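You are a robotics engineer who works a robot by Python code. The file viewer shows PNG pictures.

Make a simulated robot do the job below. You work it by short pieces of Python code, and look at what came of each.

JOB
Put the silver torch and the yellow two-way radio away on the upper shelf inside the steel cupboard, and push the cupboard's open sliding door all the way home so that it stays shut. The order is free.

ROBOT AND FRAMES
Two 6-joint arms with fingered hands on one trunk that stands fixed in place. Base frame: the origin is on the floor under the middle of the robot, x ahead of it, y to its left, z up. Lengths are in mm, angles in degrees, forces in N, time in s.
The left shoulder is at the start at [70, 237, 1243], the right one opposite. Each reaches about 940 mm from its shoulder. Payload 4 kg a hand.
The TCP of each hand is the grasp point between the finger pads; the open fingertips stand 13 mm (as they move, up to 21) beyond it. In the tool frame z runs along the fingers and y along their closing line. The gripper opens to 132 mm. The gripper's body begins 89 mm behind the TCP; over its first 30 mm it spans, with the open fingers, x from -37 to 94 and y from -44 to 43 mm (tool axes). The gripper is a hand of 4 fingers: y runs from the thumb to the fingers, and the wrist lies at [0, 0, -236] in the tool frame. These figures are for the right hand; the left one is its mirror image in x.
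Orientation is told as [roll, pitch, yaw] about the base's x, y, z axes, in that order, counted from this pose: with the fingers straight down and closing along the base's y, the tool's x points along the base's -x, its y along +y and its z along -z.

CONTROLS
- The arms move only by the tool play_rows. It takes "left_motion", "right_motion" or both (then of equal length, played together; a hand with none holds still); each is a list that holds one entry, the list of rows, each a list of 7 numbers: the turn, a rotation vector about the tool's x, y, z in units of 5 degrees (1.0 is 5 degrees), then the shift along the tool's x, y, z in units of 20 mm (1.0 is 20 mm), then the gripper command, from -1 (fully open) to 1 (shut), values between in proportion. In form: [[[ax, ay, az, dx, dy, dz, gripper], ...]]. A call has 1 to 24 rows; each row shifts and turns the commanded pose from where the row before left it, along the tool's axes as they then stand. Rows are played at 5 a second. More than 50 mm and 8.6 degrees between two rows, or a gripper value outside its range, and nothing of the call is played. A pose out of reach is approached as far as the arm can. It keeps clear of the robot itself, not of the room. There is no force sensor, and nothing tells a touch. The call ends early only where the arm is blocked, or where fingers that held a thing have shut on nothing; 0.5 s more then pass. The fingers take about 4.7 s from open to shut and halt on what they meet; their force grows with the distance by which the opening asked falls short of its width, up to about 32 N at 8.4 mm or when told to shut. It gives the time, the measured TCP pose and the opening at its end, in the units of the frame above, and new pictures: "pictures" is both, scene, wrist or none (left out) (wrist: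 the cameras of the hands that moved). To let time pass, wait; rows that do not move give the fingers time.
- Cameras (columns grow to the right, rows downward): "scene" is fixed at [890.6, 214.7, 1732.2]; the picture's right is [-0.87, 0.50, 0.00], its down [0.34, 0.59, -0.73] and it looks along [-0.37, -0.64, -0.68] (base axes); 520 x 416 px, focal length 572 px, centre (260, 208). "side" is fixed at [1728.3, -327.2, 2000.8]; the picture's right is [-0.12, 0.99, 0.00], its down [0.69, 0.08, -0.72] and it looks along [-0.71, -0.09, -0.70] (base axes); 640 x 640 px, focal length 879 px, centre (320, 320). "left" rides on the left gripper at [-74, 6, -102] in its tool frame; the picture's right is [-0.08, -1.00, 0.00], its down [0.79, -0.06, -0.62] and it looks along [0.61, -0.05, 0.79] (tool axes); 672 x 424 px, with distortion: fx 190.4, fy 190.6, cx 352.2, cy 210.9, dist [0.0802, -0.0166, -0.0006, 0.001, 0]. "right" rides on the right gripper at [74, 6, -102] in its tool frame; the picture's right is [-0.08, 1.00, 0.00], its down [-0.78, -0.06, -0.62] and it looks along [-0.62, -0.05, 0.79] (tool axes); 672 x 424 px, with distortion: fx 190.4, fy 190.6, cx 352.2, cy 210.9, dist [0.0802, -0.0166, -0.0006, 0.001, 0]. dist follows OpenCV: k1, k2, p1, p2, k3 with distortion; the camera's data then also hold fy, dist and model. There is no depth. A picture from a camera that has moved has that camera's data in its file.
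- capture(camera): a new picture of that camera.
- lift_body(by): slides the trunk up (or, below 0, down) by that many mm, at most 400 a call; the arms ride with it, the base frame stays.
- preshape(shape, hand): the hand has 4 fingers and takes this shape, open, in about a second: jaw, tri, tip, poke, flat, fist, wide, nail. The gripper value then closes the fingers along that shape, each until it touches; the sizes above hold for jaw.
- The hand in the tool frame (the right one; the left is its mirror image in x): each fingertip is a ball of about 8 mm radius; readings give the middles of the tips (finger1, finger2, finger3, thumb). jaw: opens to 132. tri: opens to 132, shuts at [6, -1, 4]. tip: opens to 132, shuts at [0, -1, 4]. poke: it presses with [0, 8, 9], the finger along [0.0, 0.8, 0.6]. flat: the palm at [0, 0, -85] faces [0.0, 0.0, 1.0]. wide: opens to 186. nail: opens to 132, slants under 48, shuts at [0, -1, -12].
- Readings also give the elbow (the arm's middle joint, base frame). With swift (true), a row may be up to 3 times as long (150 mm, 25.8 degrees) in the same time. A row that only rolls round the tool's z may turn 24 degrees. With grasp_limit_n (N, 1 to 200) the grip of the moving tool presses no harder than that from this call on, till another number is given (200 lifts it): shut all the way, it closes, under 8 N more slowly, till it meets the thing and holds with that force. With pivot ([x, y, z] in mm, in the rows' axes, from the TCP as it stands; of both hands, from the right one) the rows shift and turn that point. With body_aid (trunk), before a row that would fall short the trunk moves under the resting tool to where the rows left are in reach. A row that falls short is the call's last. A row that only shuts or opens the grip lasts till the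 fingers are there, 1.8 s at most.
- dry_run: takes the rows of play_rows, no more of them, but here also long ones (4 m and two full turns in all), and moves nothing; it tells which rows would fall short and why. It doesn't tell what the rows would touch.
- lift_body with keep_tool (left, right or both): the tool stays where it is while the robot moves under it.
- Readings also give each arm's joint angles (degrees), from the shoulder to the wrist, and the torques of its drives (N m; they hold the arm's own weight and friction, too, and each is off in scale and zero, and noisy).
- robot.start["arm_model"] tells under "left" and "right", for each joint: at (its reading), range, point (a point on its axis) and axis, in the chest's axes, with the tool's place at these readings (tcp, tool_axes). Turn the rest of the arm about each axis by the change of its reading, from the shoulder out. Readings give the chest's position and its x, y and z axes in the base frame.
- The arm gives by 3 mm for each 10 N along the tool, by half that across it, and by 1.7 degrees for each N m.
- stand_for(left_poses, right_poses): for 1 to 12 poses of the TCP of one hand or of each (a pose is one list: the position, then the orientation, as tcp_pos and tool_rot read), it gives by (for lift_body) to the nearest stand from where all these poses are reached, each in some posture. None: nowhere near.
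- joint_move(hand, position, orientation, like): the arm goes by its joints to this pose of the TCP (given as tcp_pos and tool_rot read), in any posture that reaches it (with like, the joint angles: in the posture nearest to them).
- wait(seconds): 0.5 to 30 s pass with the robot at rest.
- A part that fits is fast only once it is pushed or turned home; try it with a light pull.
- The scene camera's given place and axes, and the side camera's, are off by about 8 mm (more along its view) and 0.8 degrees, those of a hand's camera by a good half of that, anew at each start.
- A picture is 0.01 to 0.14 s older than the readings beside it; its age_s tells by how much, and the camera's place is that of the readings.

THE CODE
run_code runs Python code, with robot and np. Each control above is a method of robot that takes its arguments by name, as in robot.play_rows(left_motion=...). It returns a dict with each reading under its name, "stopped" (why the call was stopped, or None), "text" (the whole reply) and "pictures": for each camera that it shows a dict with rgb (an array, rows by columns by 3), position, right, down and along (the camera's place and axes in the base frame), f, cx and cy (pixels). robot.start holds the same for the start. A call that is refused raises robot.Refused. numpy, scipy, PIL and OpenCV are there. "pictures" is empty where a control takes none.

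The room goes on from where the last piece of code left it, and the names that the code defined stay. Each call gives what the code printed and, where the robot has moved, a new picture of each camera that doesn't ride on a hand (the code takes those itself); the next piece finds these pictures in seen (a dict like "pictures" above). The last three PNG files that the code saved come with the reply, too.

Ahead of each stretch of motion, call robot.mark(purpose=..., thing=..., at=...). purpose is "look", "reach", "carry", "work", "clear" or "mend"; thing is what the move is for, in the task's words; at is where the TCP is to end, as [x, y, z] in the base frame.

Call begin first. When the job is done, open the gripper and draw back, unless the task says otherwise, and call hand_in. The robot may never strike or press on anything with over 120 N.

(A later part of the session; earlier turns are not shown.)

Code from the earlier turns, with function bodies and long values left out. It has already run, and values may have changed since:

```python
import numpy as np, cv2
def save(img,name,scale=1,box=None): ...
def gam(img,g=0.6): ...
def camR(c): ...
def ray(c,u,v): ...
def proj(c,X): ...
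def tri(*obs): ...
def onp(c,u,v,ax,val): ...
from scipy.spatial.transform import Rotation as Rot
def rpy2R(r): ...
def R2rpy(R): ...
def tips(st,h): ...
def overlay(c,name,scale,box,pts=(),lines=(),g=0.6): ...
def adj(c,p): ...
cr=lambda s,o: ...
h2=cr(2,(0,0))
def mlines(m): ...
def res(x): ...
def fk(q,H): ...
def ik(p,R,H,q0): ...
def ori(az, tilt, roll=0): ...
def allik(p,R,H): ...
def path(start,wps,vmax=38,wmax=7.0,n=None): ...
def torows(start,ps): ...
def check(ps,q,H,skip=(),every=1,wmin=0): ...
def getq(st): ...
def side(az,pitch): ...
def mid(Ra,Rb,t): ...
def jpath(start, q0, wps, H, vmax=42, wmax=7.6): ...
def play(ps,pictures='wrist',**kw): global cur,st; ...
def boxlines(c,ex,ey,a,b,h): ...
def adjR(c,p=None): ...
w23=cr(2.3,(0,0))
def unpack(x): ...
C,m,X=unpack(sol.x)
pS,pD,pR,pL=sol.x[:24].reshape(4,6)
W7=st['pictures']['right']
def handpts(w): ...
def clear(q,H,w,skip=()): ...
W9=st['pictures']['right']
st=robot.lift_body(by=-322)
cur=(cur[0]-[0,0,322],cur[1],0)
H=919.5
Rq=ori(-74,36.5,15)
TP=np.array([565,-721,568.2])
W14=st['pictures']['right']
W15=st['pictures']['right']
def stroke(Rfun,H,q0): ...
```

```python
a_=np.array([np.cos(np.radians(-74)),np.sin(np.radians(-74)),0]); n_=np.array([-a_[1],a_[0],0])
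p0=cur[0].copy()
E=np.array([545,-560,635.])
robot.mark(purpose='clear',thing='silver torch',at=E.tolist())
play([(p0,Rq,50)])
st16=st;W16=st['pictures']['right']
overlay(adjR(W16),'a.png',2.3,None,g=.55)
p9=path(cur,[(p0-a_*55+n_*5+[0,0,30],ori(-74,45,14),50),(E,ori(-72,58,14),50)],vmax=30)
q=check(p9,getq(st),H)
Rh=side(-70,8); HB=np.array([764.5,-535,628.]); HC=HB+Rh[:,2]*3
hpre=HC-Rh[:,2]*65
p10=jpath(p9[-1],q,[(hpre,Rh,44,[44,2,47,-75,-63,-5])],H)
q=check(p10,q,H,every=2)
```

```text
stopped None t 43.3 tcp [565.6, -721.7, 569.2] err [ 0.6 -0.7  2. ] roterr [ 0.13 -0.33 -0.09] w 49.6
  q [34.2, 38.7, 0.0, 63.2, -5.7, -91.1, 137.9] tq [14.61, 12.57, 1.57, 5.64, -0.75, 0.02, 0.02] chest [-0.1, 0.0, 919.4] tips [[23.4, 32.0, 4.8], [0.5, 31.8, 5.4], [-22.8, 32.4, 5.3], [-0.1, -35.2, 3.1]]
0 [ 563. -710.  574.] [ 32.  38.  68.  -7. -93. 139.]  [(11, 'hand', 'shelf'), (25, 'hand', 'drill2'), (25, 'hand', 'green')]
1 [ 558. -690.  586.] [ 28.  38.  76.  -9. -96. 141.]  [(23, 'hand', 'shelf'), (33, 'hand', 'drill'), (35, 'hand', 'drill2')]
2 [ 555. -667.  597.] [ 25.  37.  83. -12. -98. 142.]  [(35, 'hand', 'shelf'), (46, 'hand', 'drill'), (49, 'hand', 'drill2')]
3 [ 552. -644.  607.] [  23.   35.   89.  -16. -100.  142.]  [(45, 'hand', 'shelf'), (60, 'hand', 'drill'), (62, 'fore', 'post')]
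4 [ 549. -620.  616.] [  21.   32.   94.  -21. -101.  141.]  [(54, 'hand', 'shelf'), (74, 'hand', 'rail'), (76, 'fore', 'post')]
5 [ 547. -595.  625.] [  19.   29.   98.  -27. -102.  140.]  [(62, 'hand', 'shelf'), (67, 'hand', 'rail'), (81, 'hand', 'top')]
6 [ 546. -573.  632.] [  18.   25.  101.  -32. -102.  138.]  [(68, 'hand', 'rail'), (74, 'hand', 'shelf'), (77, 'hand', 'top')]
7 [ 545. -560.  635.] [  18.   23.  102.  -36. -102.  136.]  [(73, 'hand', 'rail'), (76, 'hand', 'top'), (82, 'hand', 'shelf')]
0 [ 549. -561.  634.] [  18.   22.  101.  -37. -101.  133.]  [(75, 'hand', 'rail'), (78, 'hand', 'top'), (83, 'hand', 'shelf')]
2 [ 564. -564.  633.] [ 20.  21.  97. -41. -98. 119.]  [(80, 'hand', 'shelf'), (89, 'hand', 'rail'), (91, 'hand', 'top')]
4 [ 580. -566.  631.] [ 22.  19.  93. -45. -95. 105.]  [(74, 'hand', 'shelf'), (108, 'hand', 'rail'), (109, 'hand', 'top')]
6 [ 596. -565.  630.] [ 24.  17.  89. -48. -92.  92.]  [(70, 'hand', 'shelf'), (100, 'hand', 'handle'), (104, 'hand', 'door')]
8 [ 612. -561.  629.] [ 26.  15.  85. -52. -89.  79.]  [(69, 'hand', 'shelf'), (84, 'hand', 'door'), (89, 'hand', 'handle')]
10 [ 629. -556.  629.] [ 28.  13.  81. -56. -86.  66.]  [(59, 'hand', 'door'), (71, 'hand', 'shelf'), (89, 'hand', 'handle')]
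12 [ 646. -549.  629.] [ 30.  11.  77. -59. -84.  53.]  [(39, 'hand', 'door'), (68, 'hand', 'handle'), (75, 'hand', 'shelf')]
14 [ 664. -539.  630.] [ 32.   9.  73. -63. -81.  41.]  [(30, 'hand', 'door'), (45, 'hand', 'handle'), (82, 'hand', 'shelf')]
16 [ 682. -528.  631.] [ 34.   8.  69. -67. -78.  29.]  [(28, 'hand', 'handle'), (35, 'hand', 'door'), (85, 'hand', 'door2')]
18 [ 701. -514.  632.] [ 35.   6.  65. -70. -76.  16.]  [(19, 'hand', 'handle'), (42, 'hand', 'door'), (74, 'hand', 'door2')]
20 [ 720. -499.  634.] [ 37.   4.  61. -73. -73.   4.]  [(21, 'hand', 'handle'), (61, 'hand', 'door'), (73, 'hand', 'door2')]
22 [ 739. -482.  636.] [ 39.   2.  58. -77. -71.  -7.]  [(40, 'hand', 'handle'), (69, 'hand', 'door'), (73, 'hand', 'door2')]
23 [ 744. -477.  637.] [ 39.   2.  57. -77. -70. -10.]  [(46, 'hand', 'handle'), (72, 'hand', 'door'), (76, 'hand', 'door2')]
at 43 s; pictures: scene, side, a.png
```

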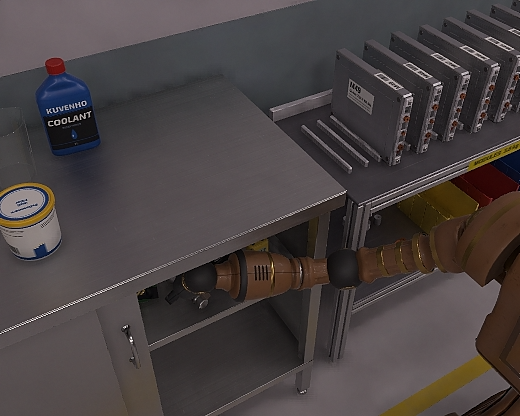

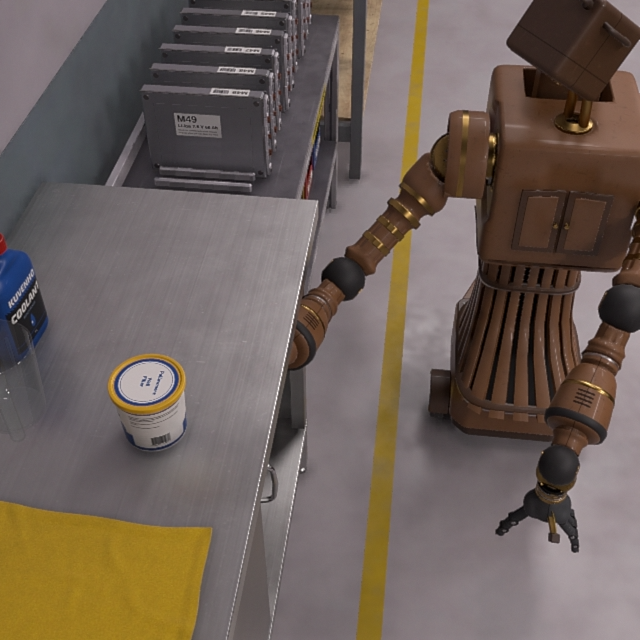

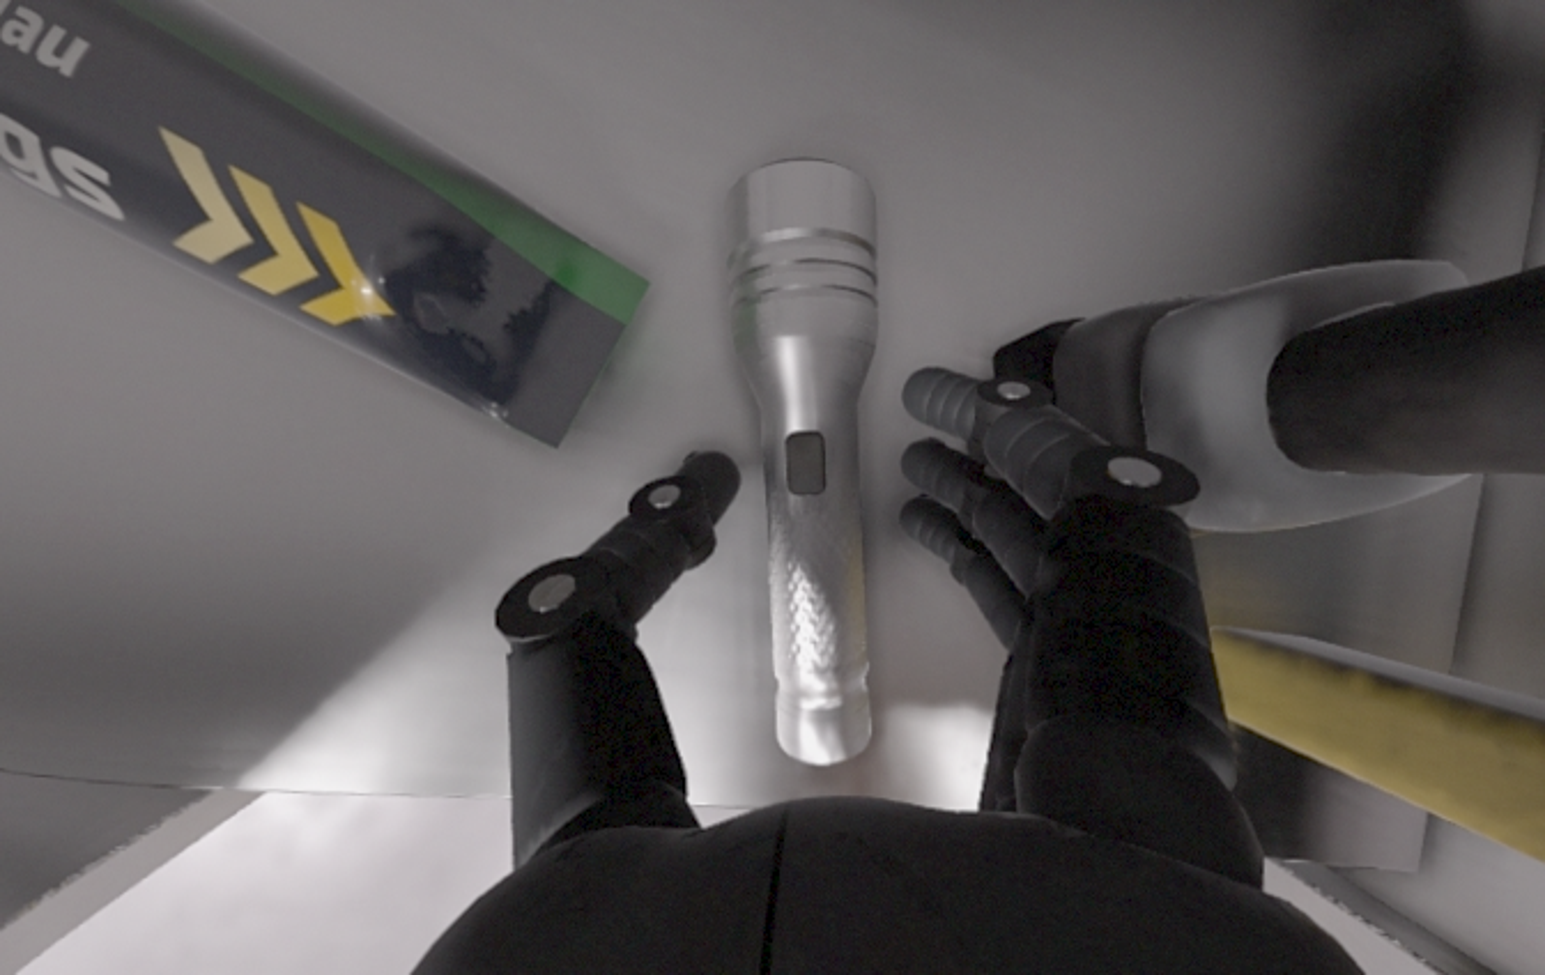

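```python
E=np.array([560,-530,636.])
RE=ori(-72,62,14)@Rot.from_euler('z',-12,degrees=True).as_matrix()
p9=path(cur,[(p0-a_*55+n_*5+[0,0,30],ori(-74,45,14),50),(E,RE,50)],vmax=30)
q=check(p9,getq(st),H,every=2)
p10=jpath(p9[-1],q,[(hpre,Rh,46,[44,2,47,-75,-63,-5])],H,wmax=8.2)
q=check(p10,q,H,every=3)
robot.mark(purpose='clear',thing='silver torch',at=E.tolist())
play(p9)
st17=st;W17=st['pictures']['right']
overlay(adjR(W17),'a.png',2,None,g=.55)
robot.mark(purpose='reach',thing='sliding door',at=HC.tolist())
play(p10)
st18=st;W18=st['pictures']['right'];W18c=adjR(W18)
overlay(W18c,'b.png',2.3,None,[HB,HB+[0,-1,23],HB+[0,-1,-23],X[8],X[9]]+list(tips(st,'right')),g=.6)
```

```text
0 [ 562. -710.  574.] [ 31.  39.  69.  -6. -93. 139.]  [(12, 'hand', 'shelf'), (24, 'hand', 'drill2'), (25, 'hand', 'green')]
2 [ 555. -667.  597.] [ 25.  37.  83. -12. -98. 142.]  [(35, 'hand', 'shelf'), (46, 'hand', 'drill'), (50, 'hand', 'drill2')]
4 [ 555. -618.  615.] [  22.   31.   92.  -22. -101.  138.]  [(52, 'hand', 'shelf'), (76, 'hand', 'rail'), (81, 'fore', 'post')]
6 [ 557. -567.  629.] [  20.   23.   99.  -36. -100.  130.]  [(77, 'hand', 'rail'), (77, 'hand', 'shelf'), (83, 'hand', 'top')]
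8 [ 560. -530.  636.] [ 18.  16. 101. -46. -97. 123.]  [(98, 'hand', 'top'), (102, 'hand', 'shelf'), (106, 'hand', 'rail')]
0 [ 564. -531.  636.] [ 19.  15. 100. -47. -97. 119.]  [(102, 'hand', 'top'), (103, 'hand', 'shelf'), (109, 'hand', 'rail')]
3 [ 590. -534.  634.] [ 22.  13.  93. -52. -92.  99.]  [(97, 'hand', 'shelf'), (116, 'hand', 'door'), (130, 'hand', 'handle')]
6 [ 616. -534.  633.] [ 26.  11.  86. -57. -88.  78.]  [(83, 'hand', 'door'), (92, 'hand', 'shelf'), (112, 'hand', 'handle')]
9 [ 644. -529.  633.] [ 29.   9.  80. -61. -84.  58.]  [(52, 'hand', 'door'), (75, 'hand', 'handle'), (93, 'hand', 'shelf')]
12 [ 672. -519.  634.] [ 32.   7.  73. -66. -80.  38.]  [(41, 'hand', 'handle'), (47, 'hand', 'door'), (97, 'hand', 'door2')]
15 [ 701. -505.  635.] [ 35.   5.  66. -71. -76.  18.]  [(26, 'hand', 'handle'), (51, 'hand', 'door'), (79, 'hand', 'door2')]
18 [ 730. -487.  636.] [ 38.   3.  60. -75. -72.  -1.]  [(33, 'hand', 'handle'), (67, 'hand', 'door'), (74, 'hand', 'door2')]
20 [ 744. -477.  637.] [ 39.   2.  57. -77. -70. -10.]  [(46, 'hand', 'handle'), (72, 'hand', 'door'), (76, 'hand', 'door2')]
stopped None t 45.6 tcp [561.4, -530.1, 638.0] err [ 1.4 -0.1  2. ] roterr [0.31 0.13 0.04] w 50.6
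  q [18.8, 15.7, 0.0, 101.5, -45.6, -97.7, 122.6] tq [13.62, 5.93, 0.87, 6.11, -1.04, 0.59, 0.06] chest [-0.0, -0.1, 919.4] tips [[22.9, 33.1, 5.4], [-0.2, 33.5, 4.4], [-22.8, 32.4, 5.3], [-0.1, -35.2, 3.1]]
stopped None t 50.2 tcp [745.9, -478.1, 639.0] err [ 2.4  -0.79  2.37] roterr [-0.1   0.26  0.12] w 46.7
  q [39.5, 2.3, 0.0, 56.9, -77.3, -69.9, -10.1] tq [19.94, 1.05, 1.33, 6.83, -1.46, 0.24, 0.06] chest [0.1, -0.1, 919.3] tips [[22.9, 32.6, 4.9], [-0.6, 30.6, 5.2], [-23.6, 31.1, 4.9], [0.5, -33.0, 3.6]]
at 50 s; pictures: scene, side, a.png, b.png
```

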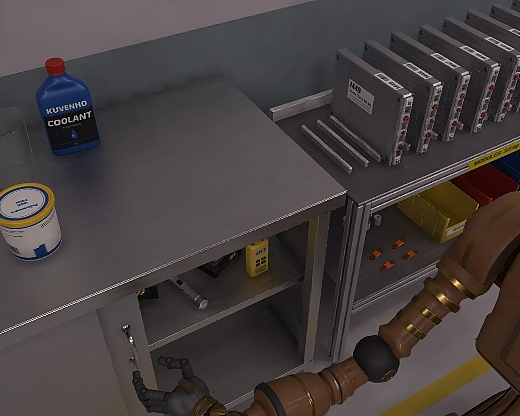

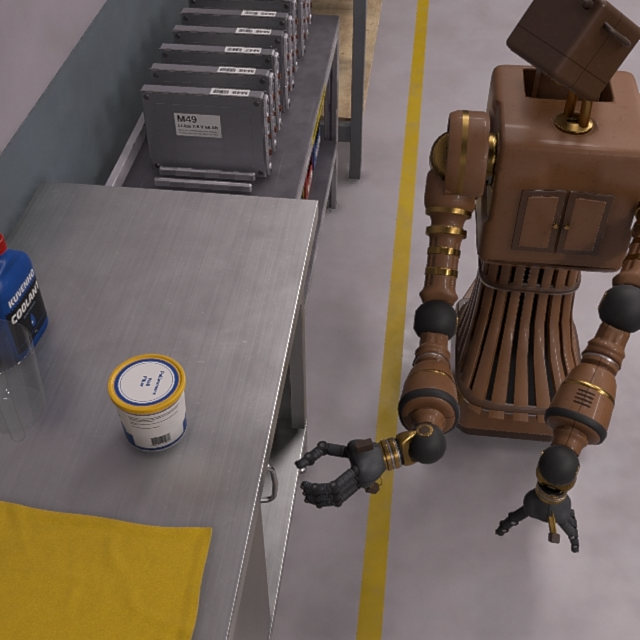

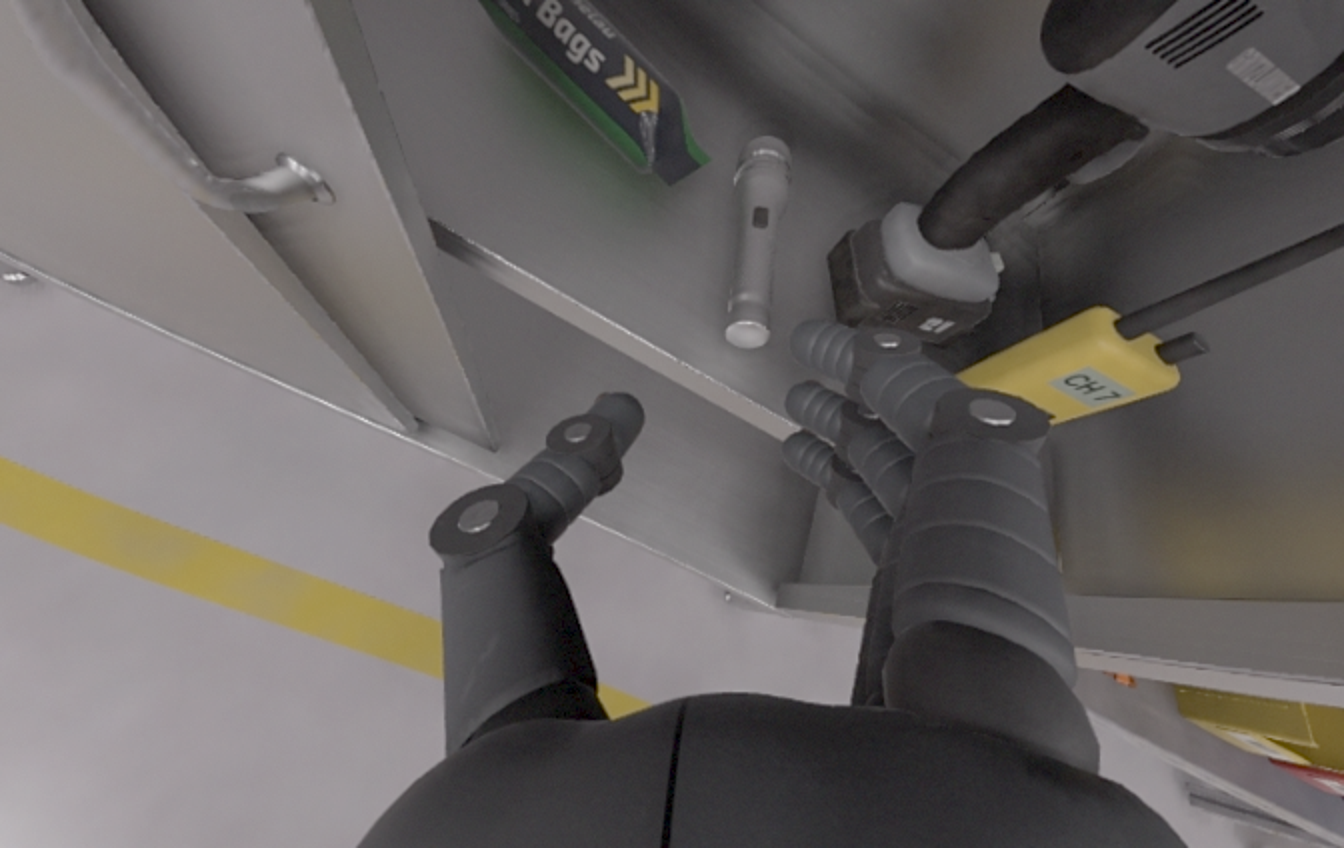

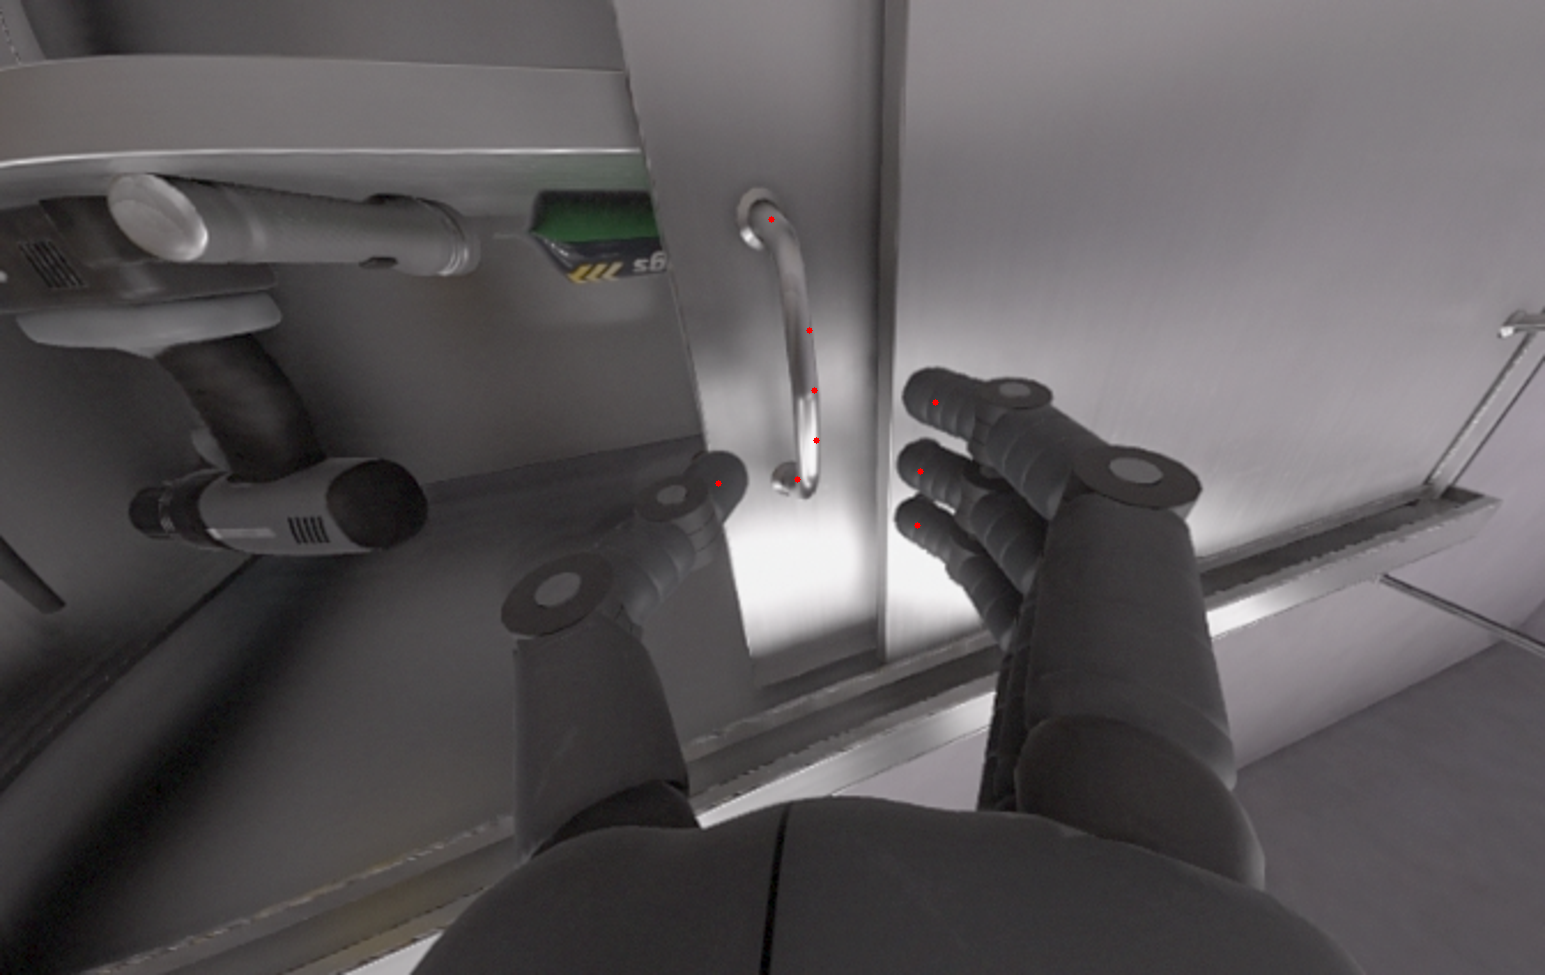

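```python
W17c=adjR(W17);W7c=adjR(W7)
hb=tri((W18c,*w23(760,217)),(W7c,*w23(1292,146)),(W17c,*h2(305,178)));ht=tri((W18c,*w23(789,479)),(W7c,*w23(1250,378)));print(hb,ht)
bar=onp(W18c,*w23(804,390),1,-535.5);print(bar,'door edge',onp(W18c,*w23(668,275),1,-576))
HB=np.array([bar[0],-535.5,628.]); Rh=side(-70,6)
HC=HB-Rh@[0,-1,0.5]-[1.0,0,1]
robot.mark(purpose='reach',thing='sliding door',at=HC.tolist())
p=path(cur,[(HC,Rh,36)],vmax=22);check(p,getq(st),H)
play(p,pictures=None)
play([(HC,Rh,0)],grasp_limit_n=25)
st19=st;W19=st['pictures']['right'];W19c=adjR(W19)
overlay(W19c,'b.png',2.3,None,[HB]+list(tips(st,'right')),g=.6)
```

```text
(array([ 763. , -576.3,  568.2]), [3.1, 1.4, 3.7]) (array([ 760. , -574.5,  688.7]), [0.5, 0.5])
[ 760.2 -535.5  627.2] door edge [ 719.2 -576.   584.3]
0 [ 746. -488.  635.] [ 40.   3.  55. -77. -69.  -9.]  [(36, 'hand', 'handle'), (62, 'hand', 'door'), (65, 'hand', 'door2')]
1 [ 752. -506.  632.] [ 41.   5.  52. -78. -68.  -6.]  [(18, 'hand', 'handle'), (44, 'hand', 'door'), (47, 'hand', 'door2')]
2 [ 757. -524.  629.] [ 43.   6.  48. -78. -66.  -4.]  [(6, 'hand', 'handle'), (26, 'hand', 'door'), (30, 'hand', 'door2')]
3 [ 760. -535.  627.] [ 44.   7.  45. -79. -65.  -2.]  [(5, 'hand', 'handle'), (16, 'hand', 'door'), (21, 'hand', 'door2')]
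stopped None t 51.4 tcp [760.6, -534.7, 629.0] err [ 0.63 -0.01  1.95] roterr [ 0.04 -0.13 -0.11] w 34.4
  q [44.4, 7.2, 0.0, 44.6, -78.5, -65.0, -1.9] tq [21.24, 3.24, 0.97, 7.36, -1.2, 0.08, -0.02] chest [0.1, -0.1, 919.3] tips [[23.2, 26.1, 4.1], [0.7, 25.9, 4.5], [-23.1, 25.6, 5.4], [0.0, -25.5, 2.6]]
stopped None t 53.5 tcp [762.6, -540.5, 628.8] err [ 2.63 -5.81  1.75] roterr [ 0.27 -0.18 -0.01] w 0.4
  q [44.6, 7.7, 0.0, 44.3, -78.3, -64.7, -1.7] tq [21.13, -4.26, 0.97, 7.39, -1.22, 0.58, 0.02] chest [1.0, -1.8, 921.5] tips [[22.8, 7.1, 6.0], [0.1, 6.3, 4.3], [-23.2, 3.0, 4.9], [-0.4, -9.5, 2.0]]
at 54 s; pictures: scene, side, b.png
```

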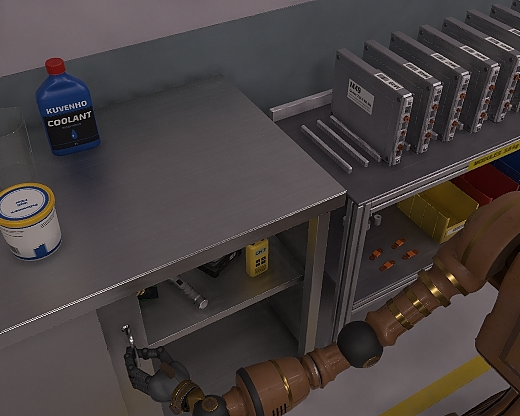

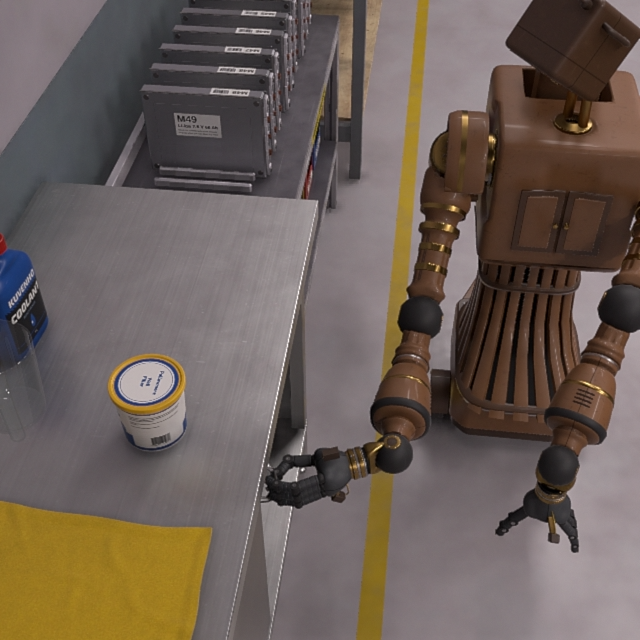

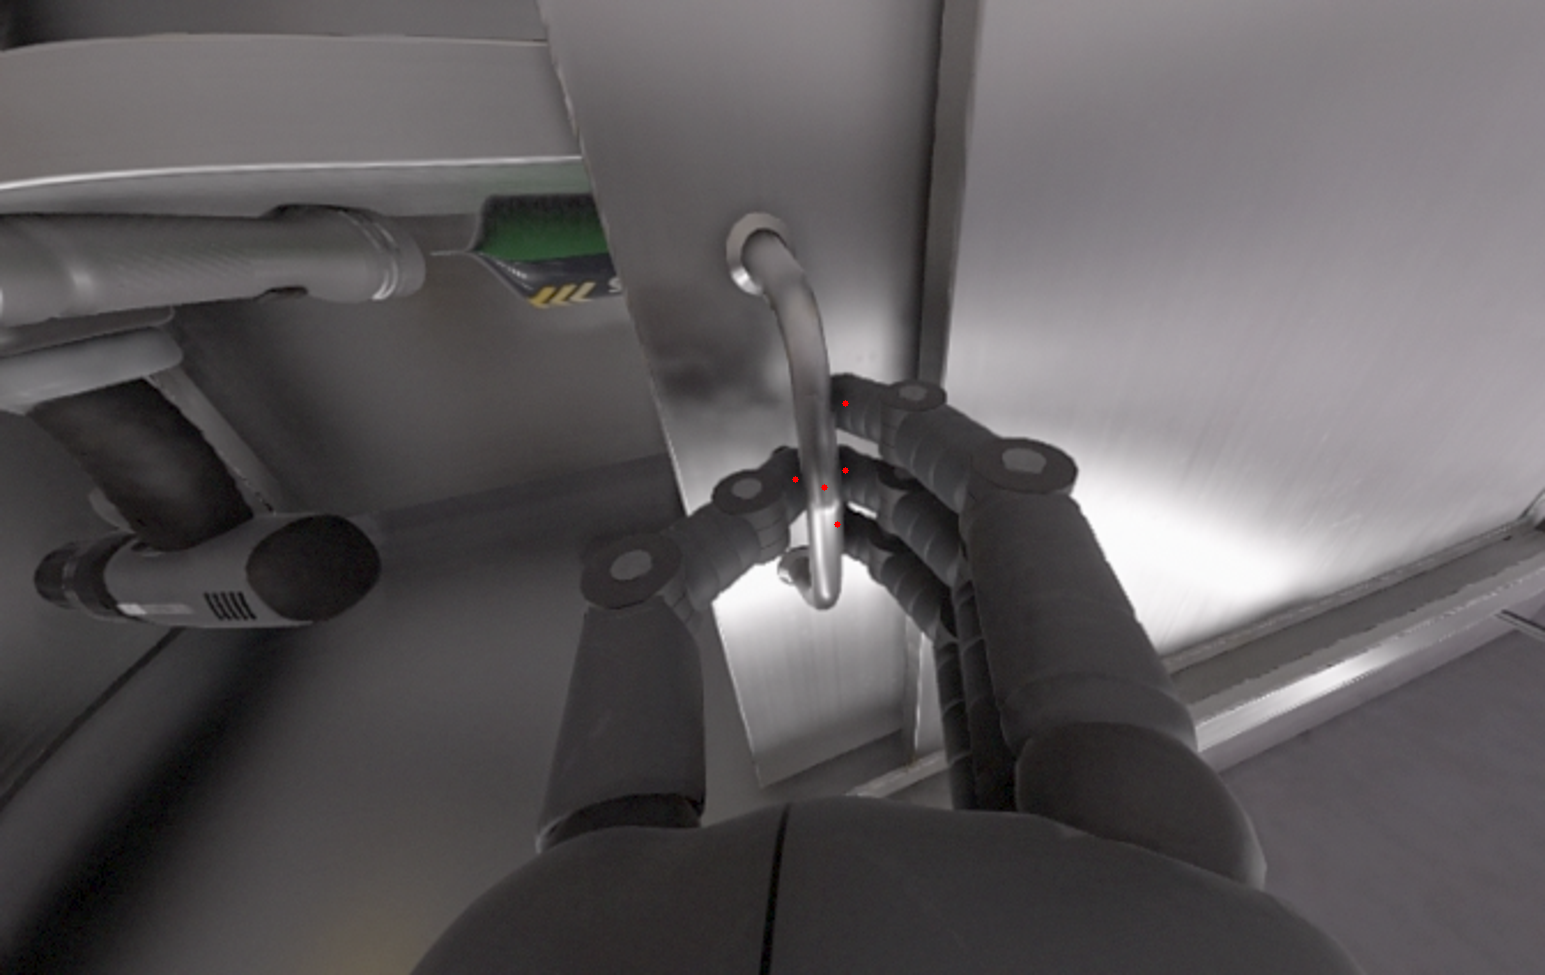

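```python
barT=np.array([0,-1.5,-7.])
bar0=np.array(st['right_tcp_pos'])+rpy2R(st['right_tool_rot'])@barT;print(bar0)
def dpose(d):
    R=side(-70-12*min(d/420,1),6)
    return (np.array([bar0[0]-d,bar0[1]-0.5-0.8*d/444,HC[2]+0.8])-R@barT,R,0)
v=np.r_[4,12,21,[28]*12,22,15,9]; ds=np.cumsum(v);print(ds[-1])
p=[dpose(d) for d in ds]
check(p,getq(st),H,skip=('handle','door'),every=4)
robot.mark(purpose='work',thing='sliding door',at=dpose(446)[0].tolist())
play(p)
st20=st;W20=st['pictures']['right'];W20c=adjR(W20)
overlay(W20c,'b.png',2.3,None,list(tips(st,'right')),[([275.5,-576,450],[275.5,-576,840]),([275.5,-551,450],[275.5,-551,840])],g=.6)
```

```text
[ 758.81 -534.47  629.55]
419
0 [ 759. -541.  627.] [ 44.   8.  45. -78. -65.  -2.]  [(33, 'hand', 'door2'), (83, 'hand', 'shelf'), (153, 'hand', 'green')]
4 [ 669. -541.  627.] [ 27.   9.  73. -71. -72. -13.]  [(82, 'hand', 'shelf'), (115, 'hand', 'door2'), (153, 'hand', 'green')]
8 [ 557. -542.  627.] [ 10.  13.  97. -67. -80. -18.]  [(81, 'hand', 'shelf'), (169, 'hand', 'green'), (173, 'hand', 'top')]
12 [ 445. -542.  627.] [ -6.  18. 114. -65. -89. -18.]  [(81, 'hand', 'shelf'), (117, 'hand', 'post'), (118, 'hand', 'radio')]
16 [ 351. -542.  627.] [-20.  24. 126. -63. -97. -13.]  [(38, 'hand', 'post'), (80, 'hand', 'shelf'), (84, 'hand', 'side')]
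17 [ 342. -542.  627.] [-22.  24. 127. -62. -98. -12.]  [(32, 'hand', 'post'), (79, 'hand', 'side'), (80, 'hand', 'shelf')]
stopped None t 57.5 tcp [345.2, -548.3, 627.7] err [ 2.93 -5.89  0.58] roterr [ 0.14 -0.3   0.45] w 0.1
  q [-21.8, 26.2, 0.0, 127.3, -60.9, -98.4, -11.0] tq [3.1, 5.05, 1.11, 7.73, -1.59, 0.28, -0.13] chest [0.8, -2.0, 921.5] tips [[23.2, 1.9, 3.7], [-0.7, 7.5, 5.2], [-22.8, -2.4, 2.6], [-0.3, -5.5, 2.0]]
at 58 s; pictures: scene, side, b.png
```

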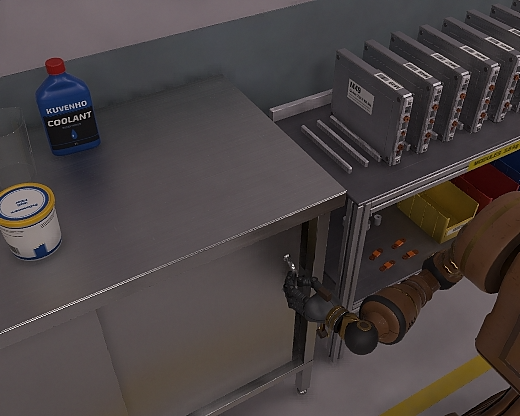

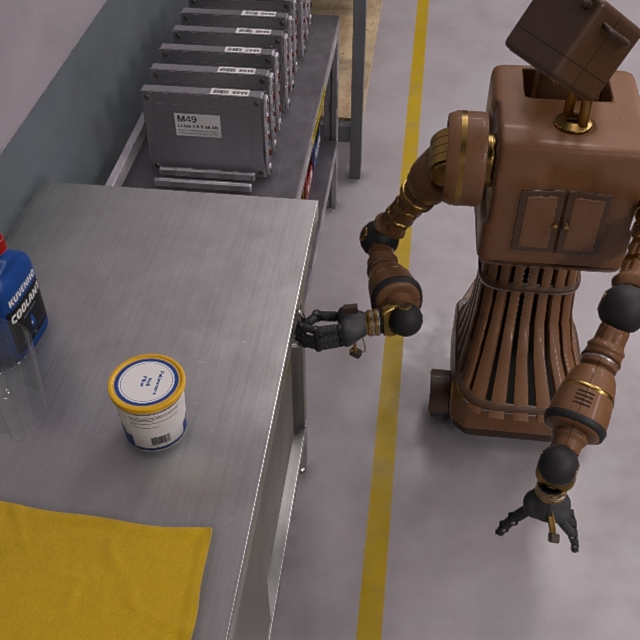

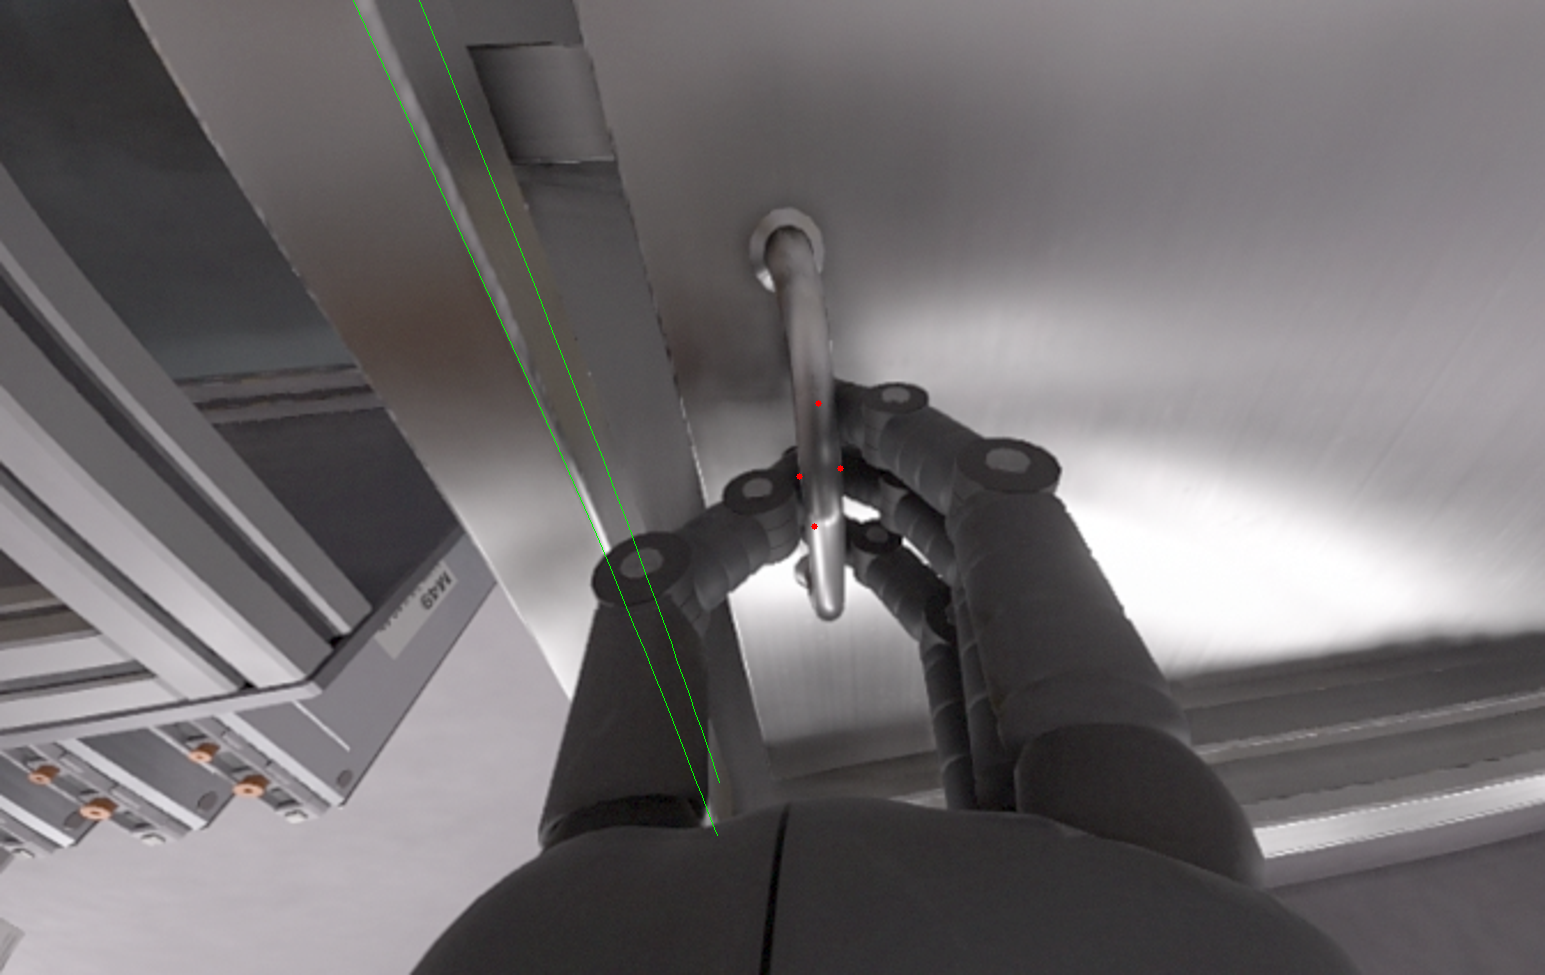

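```python
for uv in [(580,20),(617,160),(650,290),(700,490)]: print('door edge',onp(W20c,*w23(*uv),1,-576))
for uv in [(470,48),(525,205)]: print('post back',onp(W20c,*w23(*uv),1,-588))
for uv in [(372,10),(455,195),(590,510)]: print('post front',onp(W20c,*w23(*uv),1,-551))
for uv in [(133,5),(297,272)]: print('post outer',onp(W20c,*w23(*uv),1,-551))
print('rosette',onp(W20c,*w23(787,248),1,-576),onp(W19c,*w23(760,253),1,-576),'edge19',onp(W19c,*w23(622,290),1,-576))
overlay(adj(seen['scene'],pS),'a.png',7,(240,190,400,410),g=.55)
```

```text
door edge [ 305.5 -576.   522.9]
door edge [ 305.4 -576.   546.1]
door edge [ 305.  -576.   574.7]
door edge [ 304.3 -576.   642.2]
post back [ 277.4 -588.   523.8]
post back [ 276.4 -588.   553.3]
post front [ 277.5 -551.   527.3]
post front [ 277.7 -551.   552.4]
post front [ 276.7 -551.   629.1]
post outer [ 242.6 -551.   525. ]
post outer [ 242.7 -551.   563.7]
rosette [ 345.2 -576.   567.6] [ 759.3 -576.   568.5] edge19 [ 718.8 -576.   573.9]
at 58 s; pictures: a.png
```

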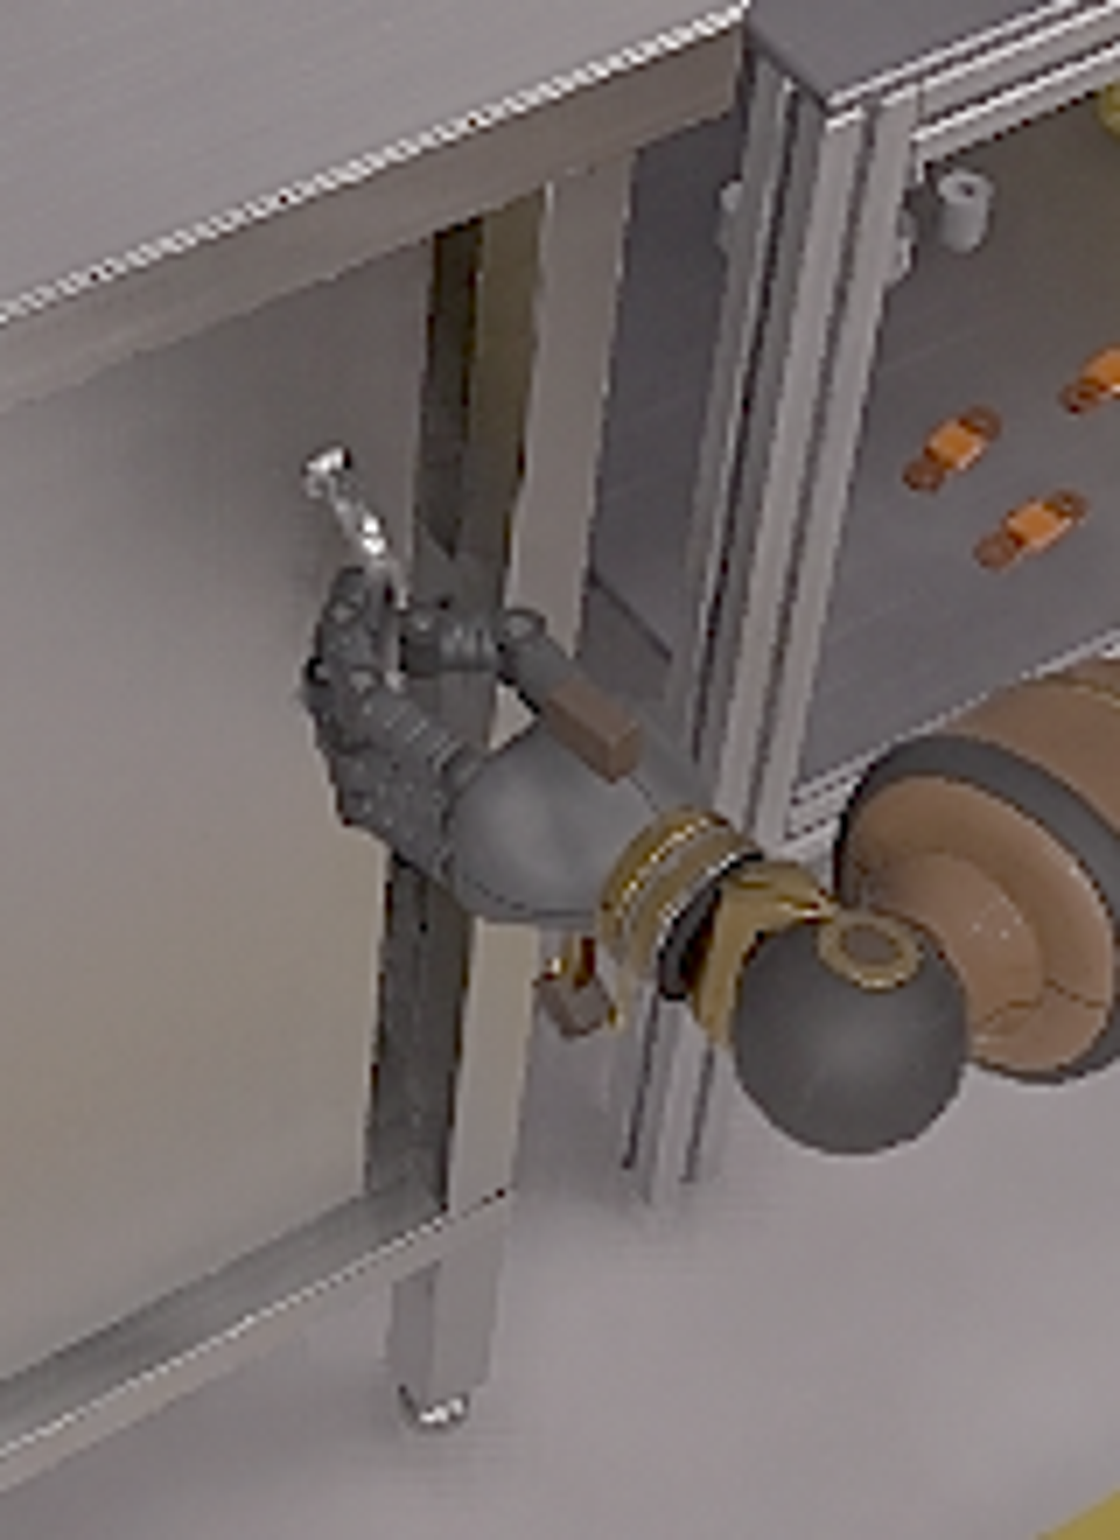

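```python
cur=(np.array(st['right_tcp_pos']),rpy2R(st['right_tool_rot']),0); c20=cur
robot.mark(purpose='work',thing='sliding door',at=(cur[0]-[30,0,0]).tolist())
play([(c20[0]-[d,0,0],c20[1],0) for d in (6,14,21,26,30,33)])
st21=st;W21=st['pictures']['right'];W21c=adjR(W21)
overlay(W21c,'b.png',2.3,None,list(tips(st,'right')),g=.6)
overlay(adj(robot.capture(camera='scene')['pictures']['scene'],pS),'a.png',7,(240,190,400,410),g=.55)
```

```text
stopped None t 59.1 tcp [316.1, -549.1, 628.9] err [ 3.9 -0.8  1.2] roterr [ 0.01 -0.19 -0.41] w 0.1
  q [-27.4, 29.3, 0.0, 130.6, -59.7, -101.4, -7.4] tq [-3.09, 3.33, 1.0, 7.11, -1.73, -4.45, -0.09] chest [2.0, -0.8, 920.1] tips [[23.5, 6.0, 6.2], [0.1, 9.0, 6.4], [-22.3, 0.6, 4.9], [-0.5, -1.8, 1.0]]
at 59 s; pictures: scene, side, b.png, a.png
```

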